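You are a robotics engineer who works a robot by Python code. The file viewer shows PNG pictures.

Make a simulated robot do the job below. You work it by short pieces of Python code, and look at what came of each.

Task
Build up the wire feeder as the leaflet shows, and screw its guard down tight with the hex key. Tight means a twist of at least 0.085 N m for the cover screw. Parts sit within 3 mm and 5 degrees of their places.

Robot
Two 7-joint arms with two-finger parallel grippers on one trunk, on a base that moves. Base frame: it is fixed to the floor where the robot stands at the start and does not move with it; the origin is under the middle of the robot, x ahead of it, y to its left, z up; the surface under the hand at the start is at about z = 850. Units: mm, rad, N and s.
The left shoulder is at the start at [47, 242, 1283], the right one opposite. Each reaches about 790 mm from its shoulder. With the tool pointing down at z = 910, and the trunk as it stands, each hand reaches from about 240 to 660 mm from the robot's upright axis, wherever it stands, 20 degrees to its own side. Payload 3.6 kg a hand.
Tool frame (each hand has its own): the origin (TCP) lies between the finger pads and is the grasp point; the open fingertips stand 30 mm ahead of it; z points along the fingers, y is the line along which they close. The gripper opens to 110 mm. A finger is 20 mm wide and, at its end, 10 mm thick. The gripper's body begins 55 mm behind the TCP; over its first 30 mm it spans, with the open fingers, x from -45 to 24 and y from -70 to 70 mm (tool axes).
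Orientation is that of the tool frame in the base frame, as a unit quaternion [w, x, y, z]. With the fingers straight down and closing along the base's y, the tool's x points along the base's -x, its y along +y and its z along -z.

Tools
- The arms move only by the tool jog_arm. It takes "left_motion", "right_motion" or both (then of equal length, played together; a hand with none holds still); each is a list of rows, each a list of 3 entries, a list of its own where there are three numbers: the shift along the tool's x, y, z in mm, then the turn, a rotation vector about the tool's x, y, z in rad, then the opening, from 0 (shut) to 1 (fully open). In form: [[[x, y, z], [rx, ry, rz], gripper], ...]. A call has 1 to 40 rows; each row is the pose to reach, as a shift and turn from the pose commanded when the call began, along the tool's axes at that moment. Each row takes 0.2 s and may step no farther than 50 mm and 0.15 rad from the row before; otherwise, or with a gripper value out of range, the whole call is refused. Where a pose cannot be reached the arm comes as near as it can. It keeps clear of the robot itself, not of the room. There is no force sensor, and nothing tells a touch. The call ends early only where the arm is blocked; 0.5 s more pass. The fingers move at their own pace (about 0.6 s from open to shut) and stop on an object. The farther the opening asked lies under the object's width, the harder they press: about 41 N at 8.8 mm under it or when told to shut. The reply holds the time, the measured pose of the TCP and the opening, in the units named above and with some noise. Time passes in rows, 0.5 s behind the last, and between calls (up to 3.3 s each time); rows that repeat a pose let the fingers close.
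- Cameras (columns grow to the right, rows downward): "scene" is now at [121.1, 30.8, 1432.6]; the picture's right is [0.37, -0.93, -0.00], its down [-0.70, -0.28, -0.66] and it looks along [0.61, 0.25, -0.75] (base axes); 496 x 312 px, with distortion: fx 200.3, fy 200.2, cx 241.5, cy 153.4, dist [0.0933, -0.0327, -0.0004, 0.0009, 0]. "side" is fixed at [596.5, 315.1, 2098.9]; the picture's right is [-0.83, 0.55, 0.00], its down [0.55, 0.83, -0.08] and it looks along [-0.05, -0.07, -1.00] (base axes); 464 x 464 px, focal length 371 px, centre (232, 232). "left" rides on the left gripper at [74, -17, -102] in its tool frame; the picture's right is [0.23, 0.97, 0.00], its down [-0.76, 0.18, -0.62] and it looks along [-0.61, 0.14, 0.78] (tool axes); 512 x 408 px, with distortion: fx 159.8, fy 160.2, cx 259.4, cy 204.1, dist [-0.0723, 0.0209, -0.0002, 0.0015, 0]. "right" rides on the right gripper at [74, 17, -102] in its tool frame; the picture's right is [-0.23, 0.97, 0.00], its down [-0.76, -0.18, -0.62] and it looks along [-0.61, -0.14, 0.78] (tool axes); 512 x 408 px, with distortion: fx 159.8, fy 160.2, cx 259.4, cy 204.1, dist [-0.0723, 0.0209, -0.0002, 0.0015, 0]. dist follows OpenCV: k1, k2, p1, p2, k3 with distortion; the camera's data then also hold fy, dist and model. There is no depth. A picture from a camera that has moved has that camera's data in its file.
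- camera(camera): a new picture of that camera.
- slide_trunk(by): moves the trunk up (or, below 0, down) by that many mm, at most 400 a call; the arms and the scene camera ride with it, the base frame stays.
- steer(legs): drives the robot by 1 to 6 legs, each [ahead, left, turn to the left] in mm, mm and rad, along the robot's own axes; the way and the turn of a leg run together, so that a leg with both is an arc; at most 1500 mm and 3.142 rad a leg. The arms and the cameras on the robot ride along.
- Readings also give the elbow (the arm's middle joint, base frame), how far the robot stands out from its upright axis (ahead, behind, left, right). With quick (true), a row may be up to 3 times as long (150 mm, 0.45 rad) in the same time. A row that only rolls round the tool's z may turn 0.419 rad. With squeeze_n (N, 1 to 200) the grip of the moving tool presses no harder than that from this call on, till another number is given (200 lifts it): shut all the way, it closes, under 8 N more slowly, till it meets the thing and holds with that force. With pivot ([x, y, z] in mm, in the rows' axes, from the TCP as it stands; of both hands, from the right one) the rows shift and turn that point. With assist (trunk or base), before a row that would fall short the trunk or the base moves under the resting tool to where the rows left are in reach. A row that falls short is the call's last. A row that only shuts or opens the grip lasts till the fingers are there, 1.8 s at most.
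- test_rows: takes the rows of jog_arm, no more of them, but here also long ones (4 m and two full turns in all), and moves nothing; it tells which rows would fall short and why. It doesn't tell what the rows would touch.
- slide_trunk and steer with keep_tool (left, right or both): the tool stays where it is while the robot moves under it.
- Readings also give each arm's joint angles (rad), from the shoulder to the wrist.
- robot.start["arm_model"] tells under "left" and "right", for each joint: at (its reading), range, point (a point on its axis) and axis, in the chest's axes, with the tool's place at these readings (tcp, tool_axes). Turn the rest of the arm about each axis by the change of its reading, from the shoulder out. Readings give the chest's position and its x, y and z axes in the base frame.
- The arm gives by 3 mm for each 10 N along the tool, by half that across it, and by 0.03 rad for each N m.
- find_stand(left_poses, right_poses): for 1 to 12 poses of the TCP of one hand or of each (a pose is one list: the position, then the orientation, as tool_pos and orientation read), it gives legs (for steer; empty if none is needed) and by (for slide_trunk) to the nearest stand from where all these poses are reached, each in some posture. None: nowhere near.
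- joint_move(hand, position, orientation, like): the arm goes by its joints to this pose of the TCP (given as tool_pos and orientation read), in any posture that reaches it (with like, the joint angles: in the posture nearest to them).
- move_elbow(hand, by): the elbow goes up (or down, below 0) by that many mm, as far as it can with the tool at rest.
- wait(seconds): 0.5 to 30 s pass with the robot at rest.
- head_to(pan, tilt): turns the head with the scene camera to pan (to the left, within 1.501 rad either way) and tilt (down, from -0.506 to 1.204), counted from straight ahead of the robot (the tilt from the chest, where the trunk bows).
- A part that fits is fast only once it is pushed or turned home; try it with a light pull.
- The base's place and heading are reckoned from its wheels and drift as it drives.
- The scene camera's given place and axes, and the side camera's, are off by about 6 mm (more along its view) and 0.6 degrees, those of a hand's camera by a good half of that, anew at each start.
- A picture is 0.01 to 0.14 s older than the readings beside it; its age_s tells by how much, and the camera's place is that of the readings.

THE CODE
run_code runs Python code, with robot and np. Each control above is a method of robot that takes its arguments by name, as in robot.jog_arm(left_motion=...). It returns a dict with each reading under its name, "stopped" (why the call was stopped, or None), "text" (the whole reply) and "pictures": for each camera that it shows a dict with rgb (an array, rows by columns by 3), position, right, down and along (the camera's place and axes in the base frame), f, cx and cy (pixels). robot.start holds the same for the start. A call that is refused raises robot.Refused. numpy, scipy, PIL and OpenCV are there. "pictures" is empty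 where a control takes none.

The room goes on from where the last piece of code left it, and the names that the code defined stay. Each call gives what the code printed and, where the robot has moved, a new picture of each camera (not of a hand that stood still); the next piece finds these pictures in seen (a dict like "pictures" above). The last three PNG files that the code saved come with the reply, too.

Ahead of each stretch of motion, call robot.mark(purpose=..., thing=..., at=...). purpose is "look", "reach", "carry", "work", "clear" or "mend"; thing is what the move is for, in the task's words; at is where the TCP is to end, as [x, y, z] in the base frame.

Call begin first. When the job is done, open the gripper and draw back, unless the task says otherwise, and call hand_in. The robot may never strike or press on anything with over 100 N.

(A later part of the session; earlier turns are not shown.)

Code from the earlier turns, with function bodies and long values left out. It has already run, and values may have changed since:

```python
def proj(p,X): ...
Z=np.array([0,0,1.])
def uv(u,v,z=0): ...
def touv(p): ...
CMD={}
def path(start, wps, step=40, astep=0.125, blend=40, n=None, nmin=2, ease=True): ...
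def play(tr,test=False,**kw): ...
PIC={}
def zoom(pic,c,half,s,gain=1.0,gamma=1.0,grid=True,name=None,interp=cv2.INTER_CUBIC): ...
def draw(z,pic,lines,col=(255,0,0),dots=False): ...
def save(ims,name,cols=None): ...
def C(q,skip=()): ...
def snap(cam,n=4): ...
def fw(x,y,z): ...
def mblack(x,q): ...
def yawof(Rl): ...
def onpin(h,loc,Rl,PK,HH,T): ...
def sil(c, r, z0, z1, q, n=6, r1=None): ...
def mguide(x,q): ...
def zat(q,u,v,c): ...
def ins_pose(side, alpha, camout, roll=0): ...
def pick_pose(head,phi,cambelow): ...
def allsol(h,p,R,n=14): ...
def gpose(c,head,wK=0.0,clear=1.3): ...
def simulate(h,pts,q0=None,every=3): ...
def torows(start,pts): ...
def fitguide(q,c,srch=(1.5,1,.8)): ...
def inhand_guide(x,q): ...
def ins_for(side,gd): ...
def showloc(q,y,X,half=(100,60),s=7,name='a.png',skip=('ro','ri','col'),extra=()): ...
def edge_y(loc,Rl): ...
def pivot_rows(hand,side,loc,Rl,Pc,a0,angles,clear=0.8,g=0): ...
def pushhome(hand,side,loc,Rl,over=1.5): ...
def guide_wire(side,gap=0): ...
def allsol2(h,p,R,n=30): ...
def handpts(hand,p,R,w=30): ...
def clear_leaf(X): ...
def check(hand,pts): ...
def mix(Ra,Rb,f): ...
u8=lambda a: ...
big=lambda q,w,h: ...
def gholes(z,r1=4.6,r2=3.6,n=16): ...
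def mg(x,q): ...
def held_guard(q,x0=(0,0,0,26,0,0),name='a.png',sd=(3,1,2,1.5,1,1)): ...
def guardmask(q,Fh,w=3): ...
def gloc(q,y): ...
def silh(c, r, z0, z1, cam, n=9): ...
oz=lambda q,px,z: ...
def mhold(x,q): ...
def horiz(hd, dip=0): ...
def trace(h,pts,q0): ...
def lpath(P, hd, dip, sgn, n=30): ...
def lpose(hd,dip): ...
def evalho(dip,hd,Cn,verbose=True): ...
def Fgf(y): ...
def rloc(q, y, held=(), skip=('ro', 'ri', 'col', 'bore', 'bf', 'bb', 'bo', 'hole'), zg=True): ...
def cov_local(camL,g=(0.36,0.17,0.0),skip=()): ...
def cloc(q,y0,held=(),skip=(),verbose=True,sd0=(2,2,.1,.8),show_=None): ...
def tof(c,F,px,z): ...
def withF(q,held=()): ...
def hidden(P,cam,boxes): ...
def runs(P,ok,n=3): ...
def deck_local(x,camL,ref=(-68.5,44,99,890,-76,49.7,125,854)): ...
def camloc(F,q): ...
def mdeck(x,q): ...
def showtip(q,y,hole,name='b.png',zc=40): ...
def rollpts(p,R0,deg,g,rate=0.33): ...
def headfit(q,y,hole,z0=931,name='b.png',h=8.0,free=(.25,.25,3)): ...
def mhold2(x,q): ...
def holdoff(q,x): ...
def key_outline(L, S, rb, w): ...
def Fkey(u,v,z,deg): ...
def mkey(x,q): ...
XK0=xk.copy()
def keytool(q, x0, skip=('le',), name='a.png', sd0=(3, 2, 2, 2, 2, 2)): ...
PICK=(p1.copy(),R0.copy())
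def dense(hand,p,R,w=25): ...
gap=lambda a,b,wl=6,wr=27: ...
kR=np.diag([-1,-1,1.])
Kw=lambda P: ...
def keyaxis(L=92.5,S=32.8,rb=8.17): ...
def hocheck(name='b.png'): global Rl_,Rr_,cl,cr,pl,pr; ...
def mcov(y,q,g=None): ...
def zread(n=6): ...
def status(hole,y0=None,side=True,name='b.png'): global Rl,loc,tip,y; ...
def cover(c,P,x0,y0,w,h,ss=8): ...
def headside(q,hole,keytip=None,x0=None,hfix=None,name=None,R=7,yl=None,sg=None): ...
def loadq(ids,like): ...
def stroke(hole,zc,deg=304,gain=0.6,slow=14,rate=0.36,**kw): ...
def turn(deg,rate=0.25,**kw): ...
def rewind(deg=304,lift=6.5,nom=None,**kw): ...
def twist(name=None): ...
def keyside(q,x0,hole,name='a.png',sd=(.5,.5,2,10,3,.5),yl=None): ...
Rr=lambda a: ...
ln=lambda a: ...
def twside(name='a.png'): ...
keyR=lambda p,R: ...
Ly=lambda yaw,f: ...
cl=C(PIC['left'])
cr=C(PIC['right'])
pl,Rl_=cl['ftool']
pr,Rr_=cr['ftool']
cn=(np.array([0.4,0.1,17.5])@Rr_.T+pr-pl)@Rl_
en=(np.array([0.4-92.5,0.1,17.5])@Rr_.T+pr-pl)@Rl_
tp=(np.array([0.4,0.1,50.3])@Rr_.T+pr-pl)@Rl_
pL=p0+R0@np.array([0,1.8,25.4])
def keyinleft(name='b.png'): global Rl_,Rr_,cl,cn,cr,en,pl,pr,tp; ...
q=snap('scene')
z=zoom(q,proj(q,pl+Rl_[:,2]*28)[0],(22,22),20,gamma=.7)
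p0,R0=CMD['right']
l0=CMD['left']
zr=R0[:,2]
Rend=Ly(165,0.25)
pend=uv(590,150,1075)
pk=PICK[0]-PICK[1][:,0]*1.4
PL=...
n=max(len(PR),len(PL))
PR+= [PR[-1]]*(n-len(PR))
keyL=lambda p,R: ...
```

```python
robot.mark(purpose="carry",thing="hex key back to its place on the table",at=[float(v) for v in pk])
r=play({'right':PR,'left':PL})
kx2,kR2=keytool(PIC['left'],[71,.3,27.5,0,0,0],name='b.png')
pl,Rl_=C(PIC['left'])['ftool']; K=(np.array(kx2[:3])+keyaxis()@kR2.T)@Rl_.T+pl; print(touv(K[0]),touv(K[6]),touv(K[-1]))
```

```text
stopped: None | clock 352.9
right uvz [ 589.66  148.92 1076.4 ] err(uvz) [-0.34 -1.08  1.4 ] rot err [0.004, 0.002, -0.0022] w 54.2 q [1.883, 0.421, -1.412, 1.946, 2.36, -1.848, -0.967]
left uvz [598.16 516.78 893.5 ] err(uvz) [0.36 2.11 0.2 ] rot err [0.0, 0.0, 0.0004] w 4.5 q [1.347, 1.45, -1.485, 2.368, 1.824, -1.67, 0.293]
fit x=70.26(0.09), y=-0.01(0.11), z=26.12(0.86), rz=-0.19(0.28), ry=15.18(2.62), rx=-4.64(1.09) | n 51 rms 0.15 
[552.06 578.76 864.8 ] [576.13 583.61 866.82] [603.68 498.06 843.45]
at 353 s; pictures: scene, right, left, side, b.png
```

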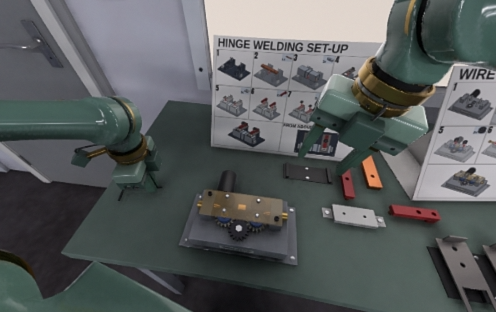

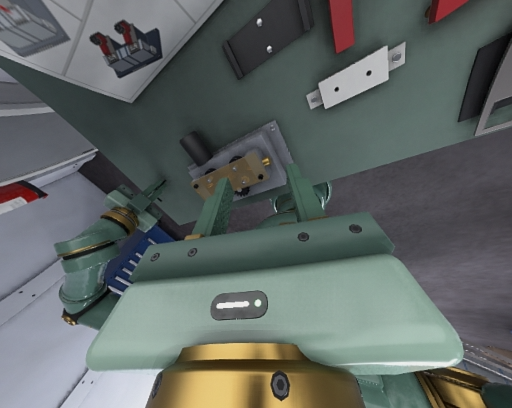

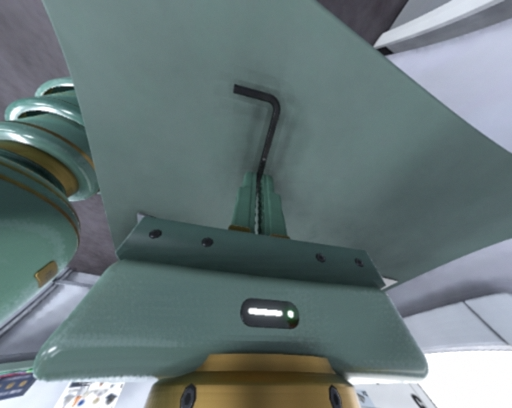

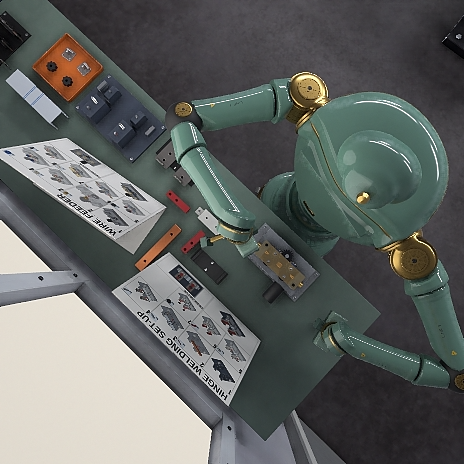

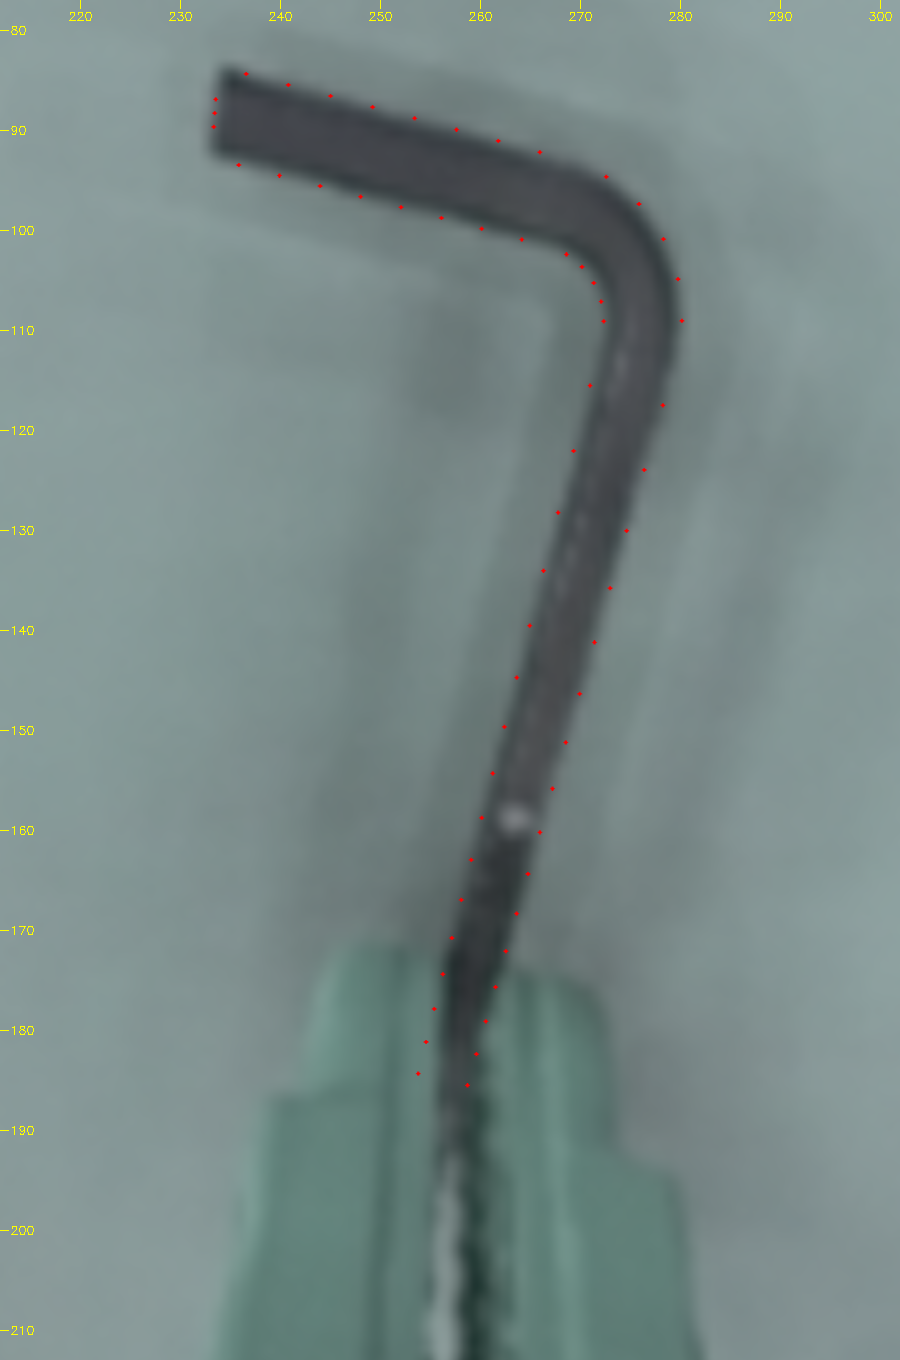

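```python
K=keyL(pl,Rl_); zs=[]
for cam in('scene','right'):
    q=snap(cam); c=C(q) if cam=='right' else q
    z=zoom(c,proj(c,K.mean(0))[0],(25,25),17,gamma=.6); draw(z,c,[K],dots=True); zs.append(z)
save(zs,'a.png')
```

```text
at 353 s; pictures: a.png
```

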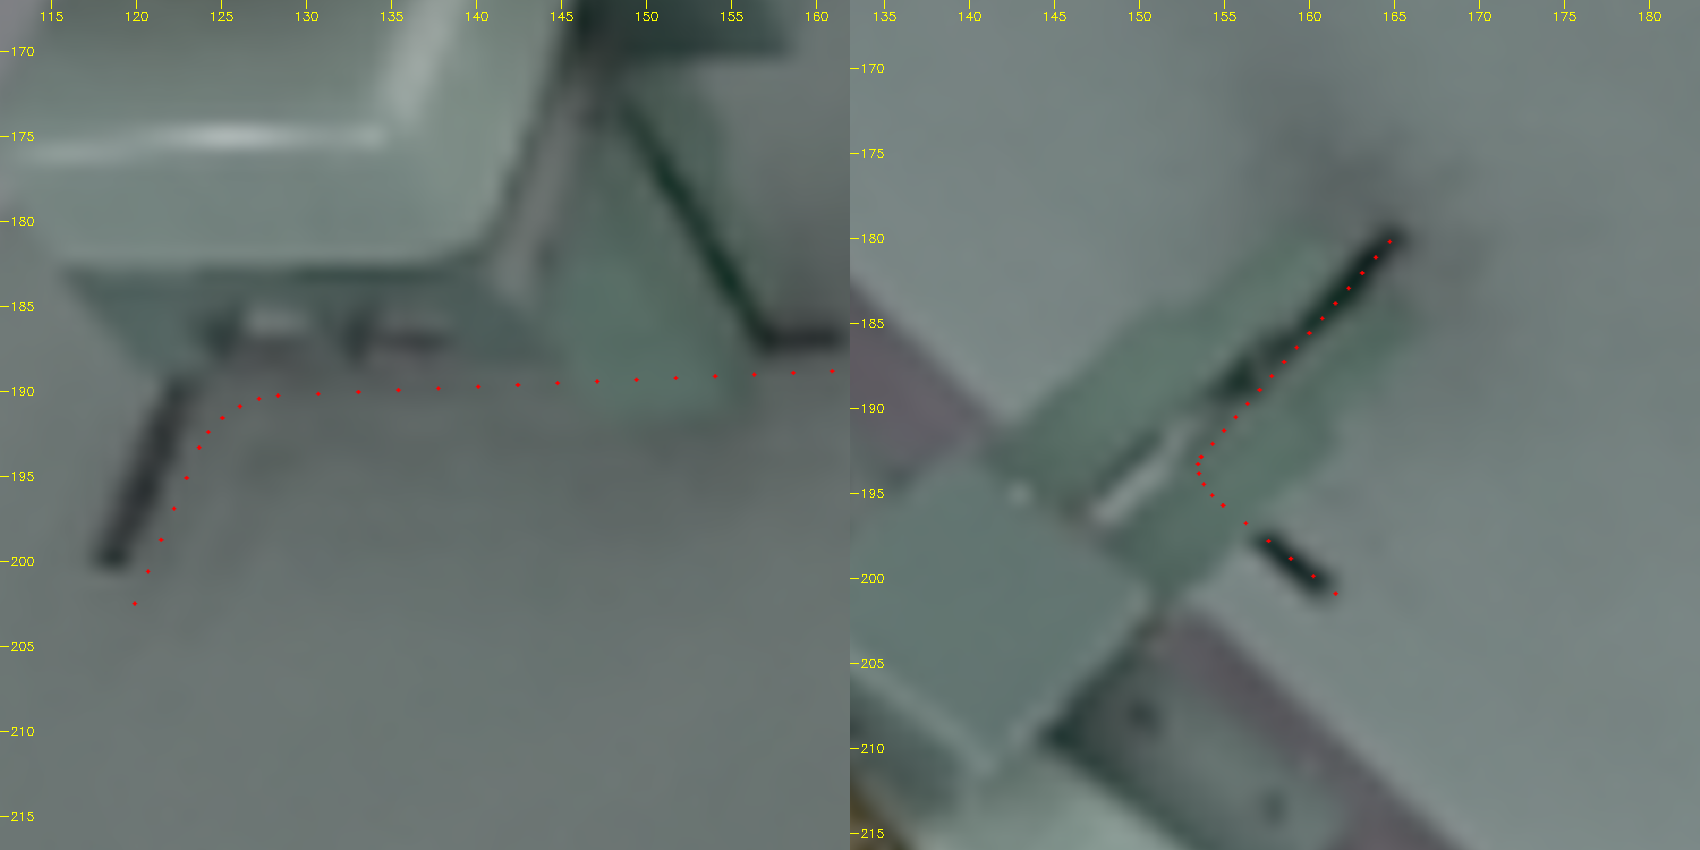

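```python
p0,R0=CMD['left']; pd=pk.copy(); pd[2]=879.4
r=play({'left':[(pd+Z*d,R0,0) for d in(8,3,0.8,0)]})
print(touv(C(PIC['left'])['ftool'][0]))
pe=uv(585,520,1020)
robot.mark(purpose="clear",thing="hex key, laid back",at=[float(v) for v in pe])
pts=[(pd,R0,0.16),(pd+Z*6,R0,0.2)]
pts+=path(pts[-1],[(pd+Z*60,R0,0.35),(pe,R0,0.5)],step=35,blend=40)
r=play({'left':pts})
q=PIC['left']; c=C(q)
a=np.radians(XK0[3]); Rk=np.array([[np.cos(a),-np.sin(a),0],[np.sin(a),np.cos(a),0],[0,0,1]])
K0=keyL(pd,R0)
z=zoom(c,proj(c,K0.mean(0))[0],(35,35),12,gamma=.7); draw(z,c,[K0],dots=True); save([z],'b.png')
```

```text
stopped: None | clock 353.9
left uvz [597.7  515.65 881.6 ] err(uvz) [-0.1   0.98  2.2 ] rot err [-0.0005, -0.0044, -0.0013] w 4.6 q [1.318, 1.438, -1.499, 2.353, 1.772, -1.632, 0.283]
[597.58 515.27 881.89]
stopped: None | clock 356.7
left uvz [ 584.22  520.85 1021.1 ] err(uvz) [-0.78  0.85  1.1 ] rot err [-0.0017, 0.0011, -0.0013] w 54.8 q [1.613, 1.511, -1.243, 2.445, 2.449, -2.108, 0.515]
at 357 s; pictures: scene, left, side, b.png
```

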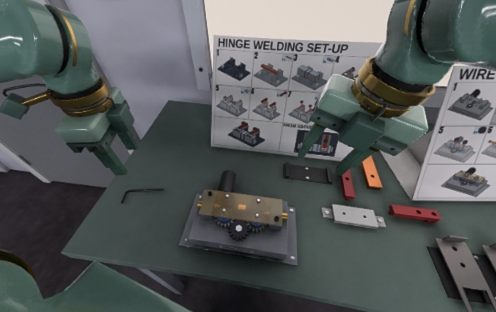

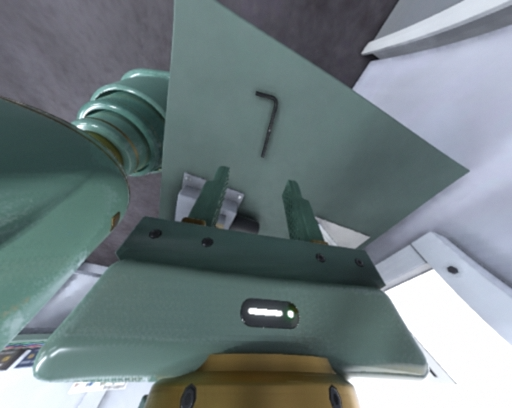

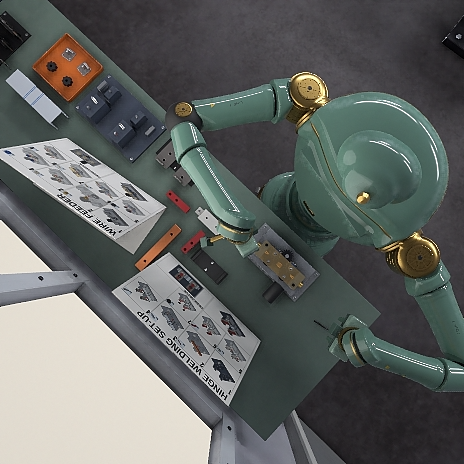

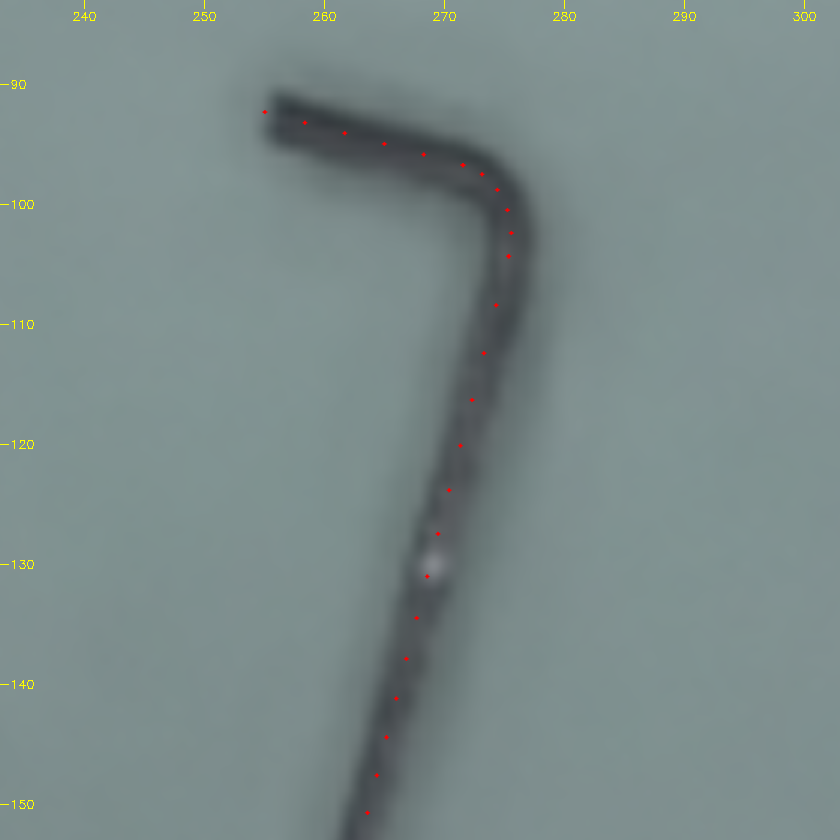

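```python
from PIL import Image
S0=robot.start['pictures']; qs=snap('side'); qc=snap('scene'); qr=snap('right')
def big(a,k): return np.array(Image.fromarray(np.asarray(a).astype(np.uint8)).resize((int(a.shape[1]*k),int(a.shape[0]*k)),Image.BICUBIC))
Image.fromarray(np.concatenate([big(np.asarray(S0['side']['rgb']),2),big(np.asarray(qs['rgb']),2)],1)).save('a.png')
z1=zoom(qc,proj(qc,fw(0,0,900))[0],(65,50),8,gamma=.8); cr=C(qr); z2=zoom(cr,proj(cr,fw(0,0,900))[0],(65,50),8,gamma=.8)
save([z1,z2],'b.png')
print(np.asarray(S0['scene']['position']),qc['position'])
Image.fromarray(np.concatenate([big(np.asarray(S0['scene']['rgb']),2),big(np.asarray(qc['rgb']),2)],1)).save('c.png')
```

```text
[ 121.1   30.8 1432.6] [ 298.6  329.9 1313.6]
at 357 s; pictures: a.png, c.png
```

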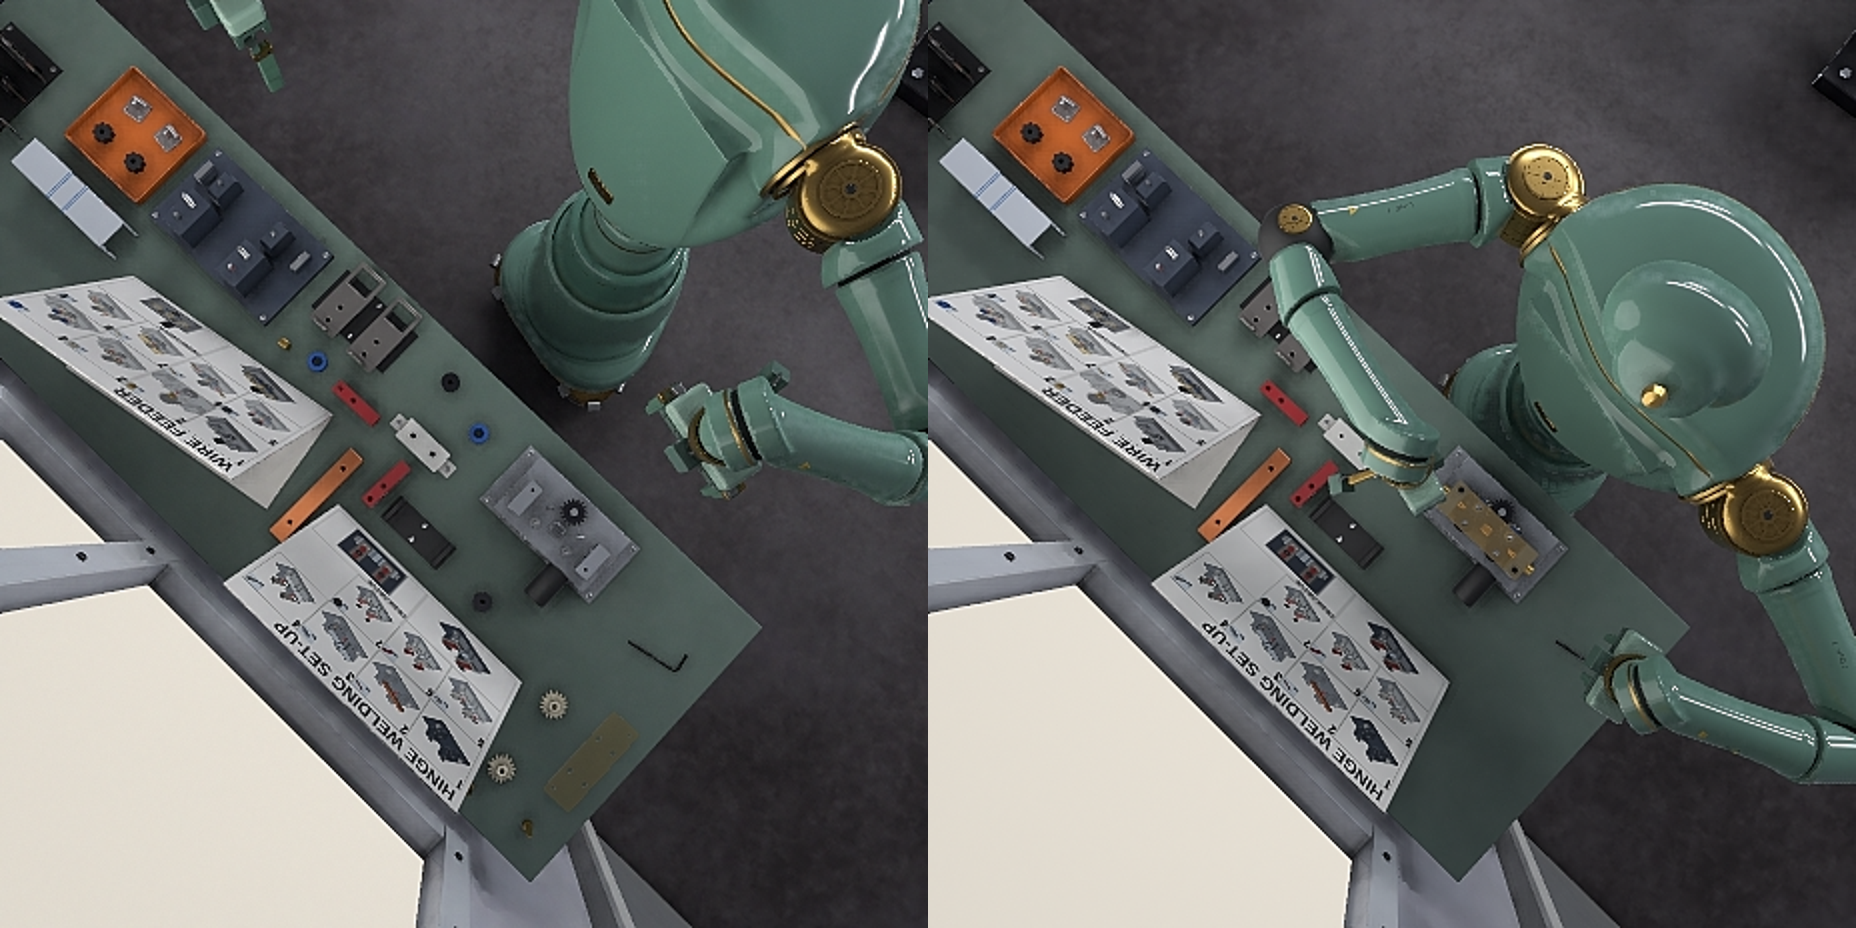

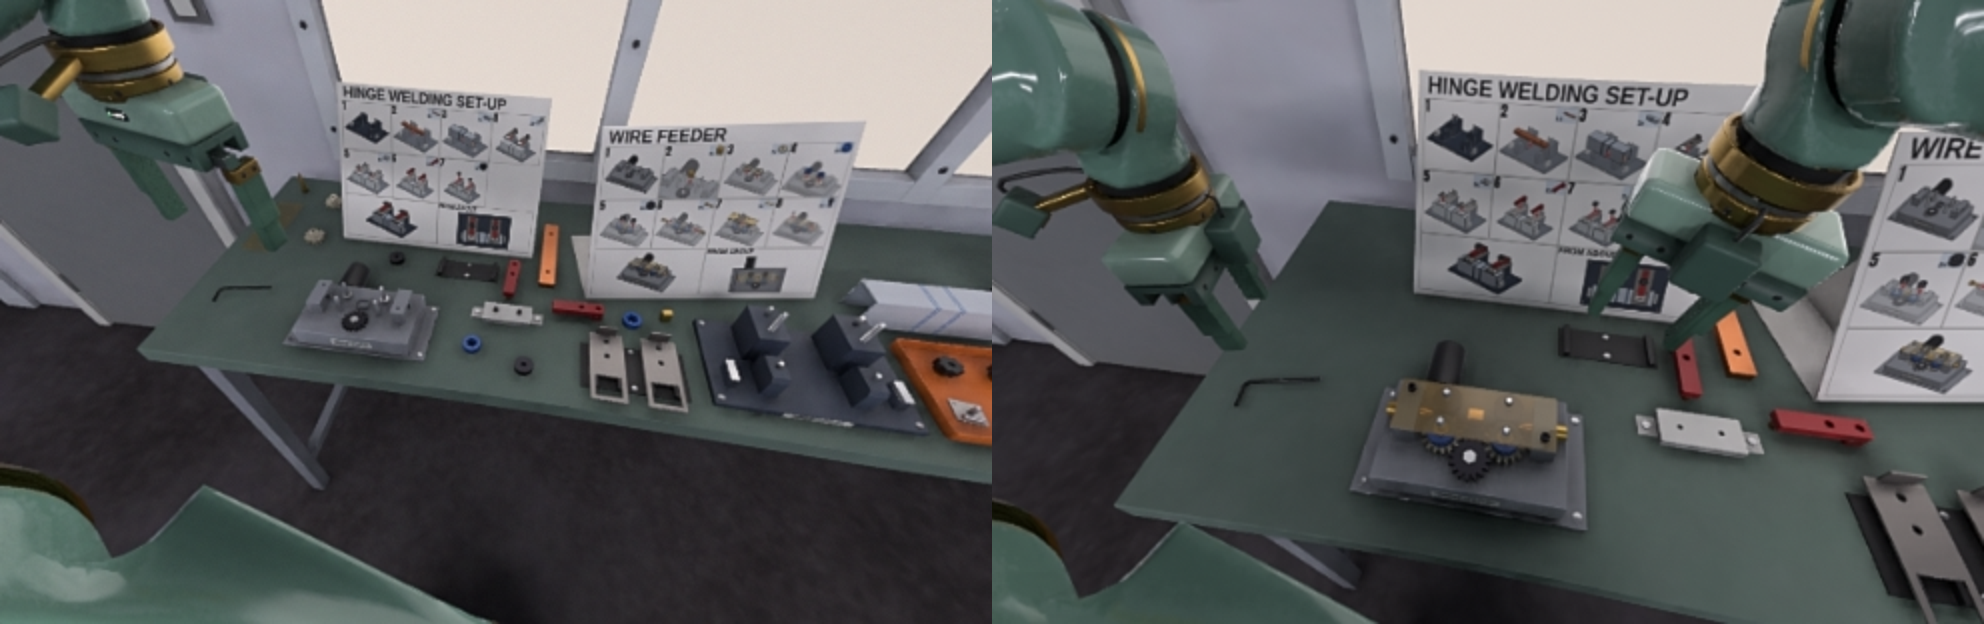

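```python
qc=snap('scene'); z1=zoom(qc,proj(qc,fw(0,0,900))[0],(65,50),7,gamma=.8); save([z1],'a.png')
qs=snap('side'); z2=zoom(qs,proj(qs,fw(0,0,900))[0],(42,42),10,gamma=.8); save([z2],'b.png')
```

```text
at 357 s; pictures: a.png, b.png
```

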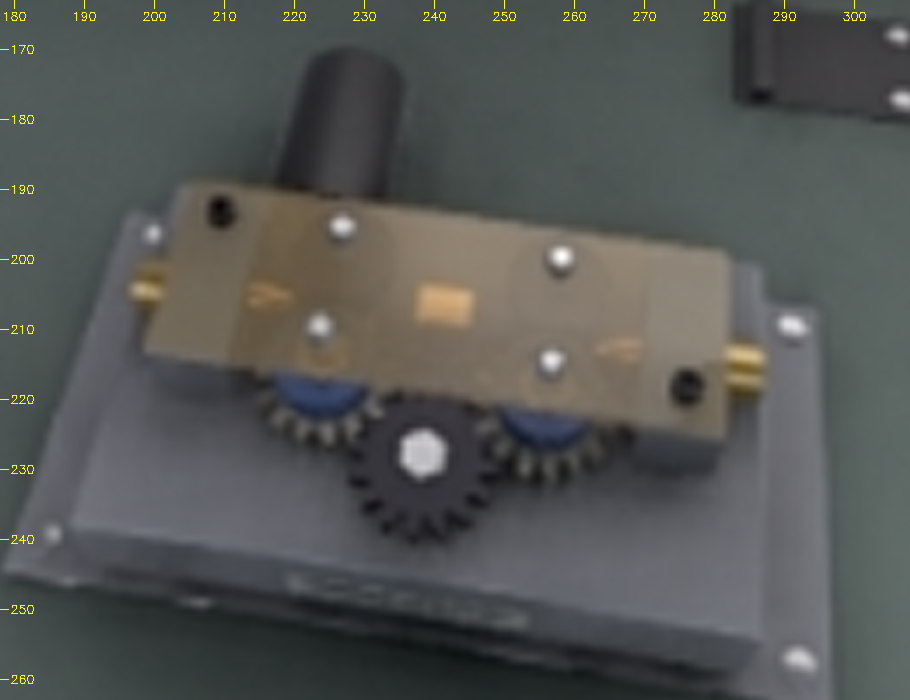

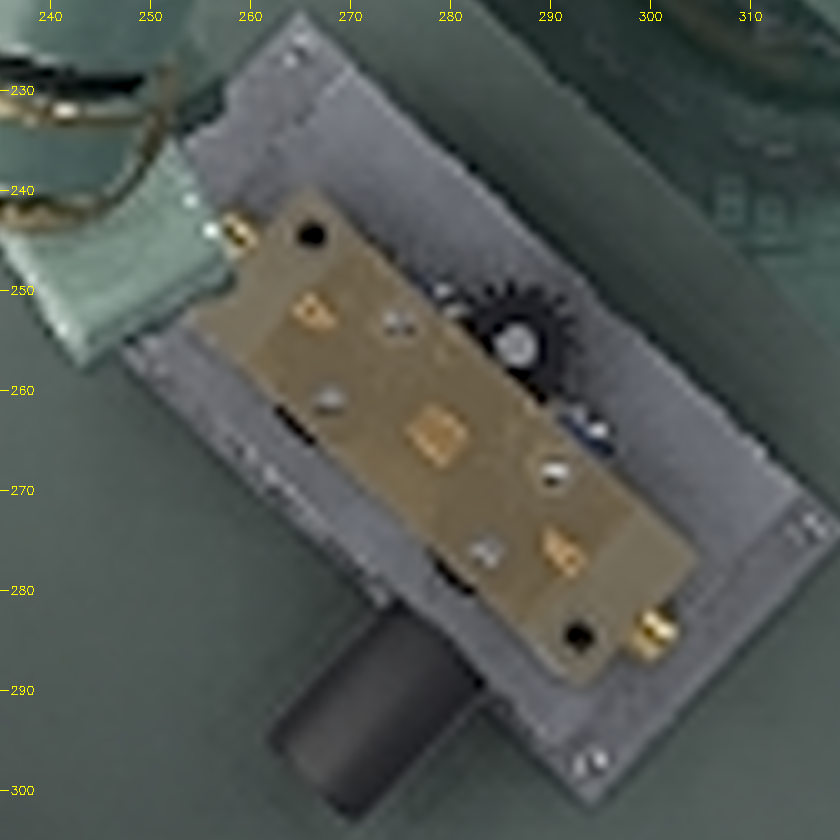

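Request:
hand_in()

```text
Handed in.
```

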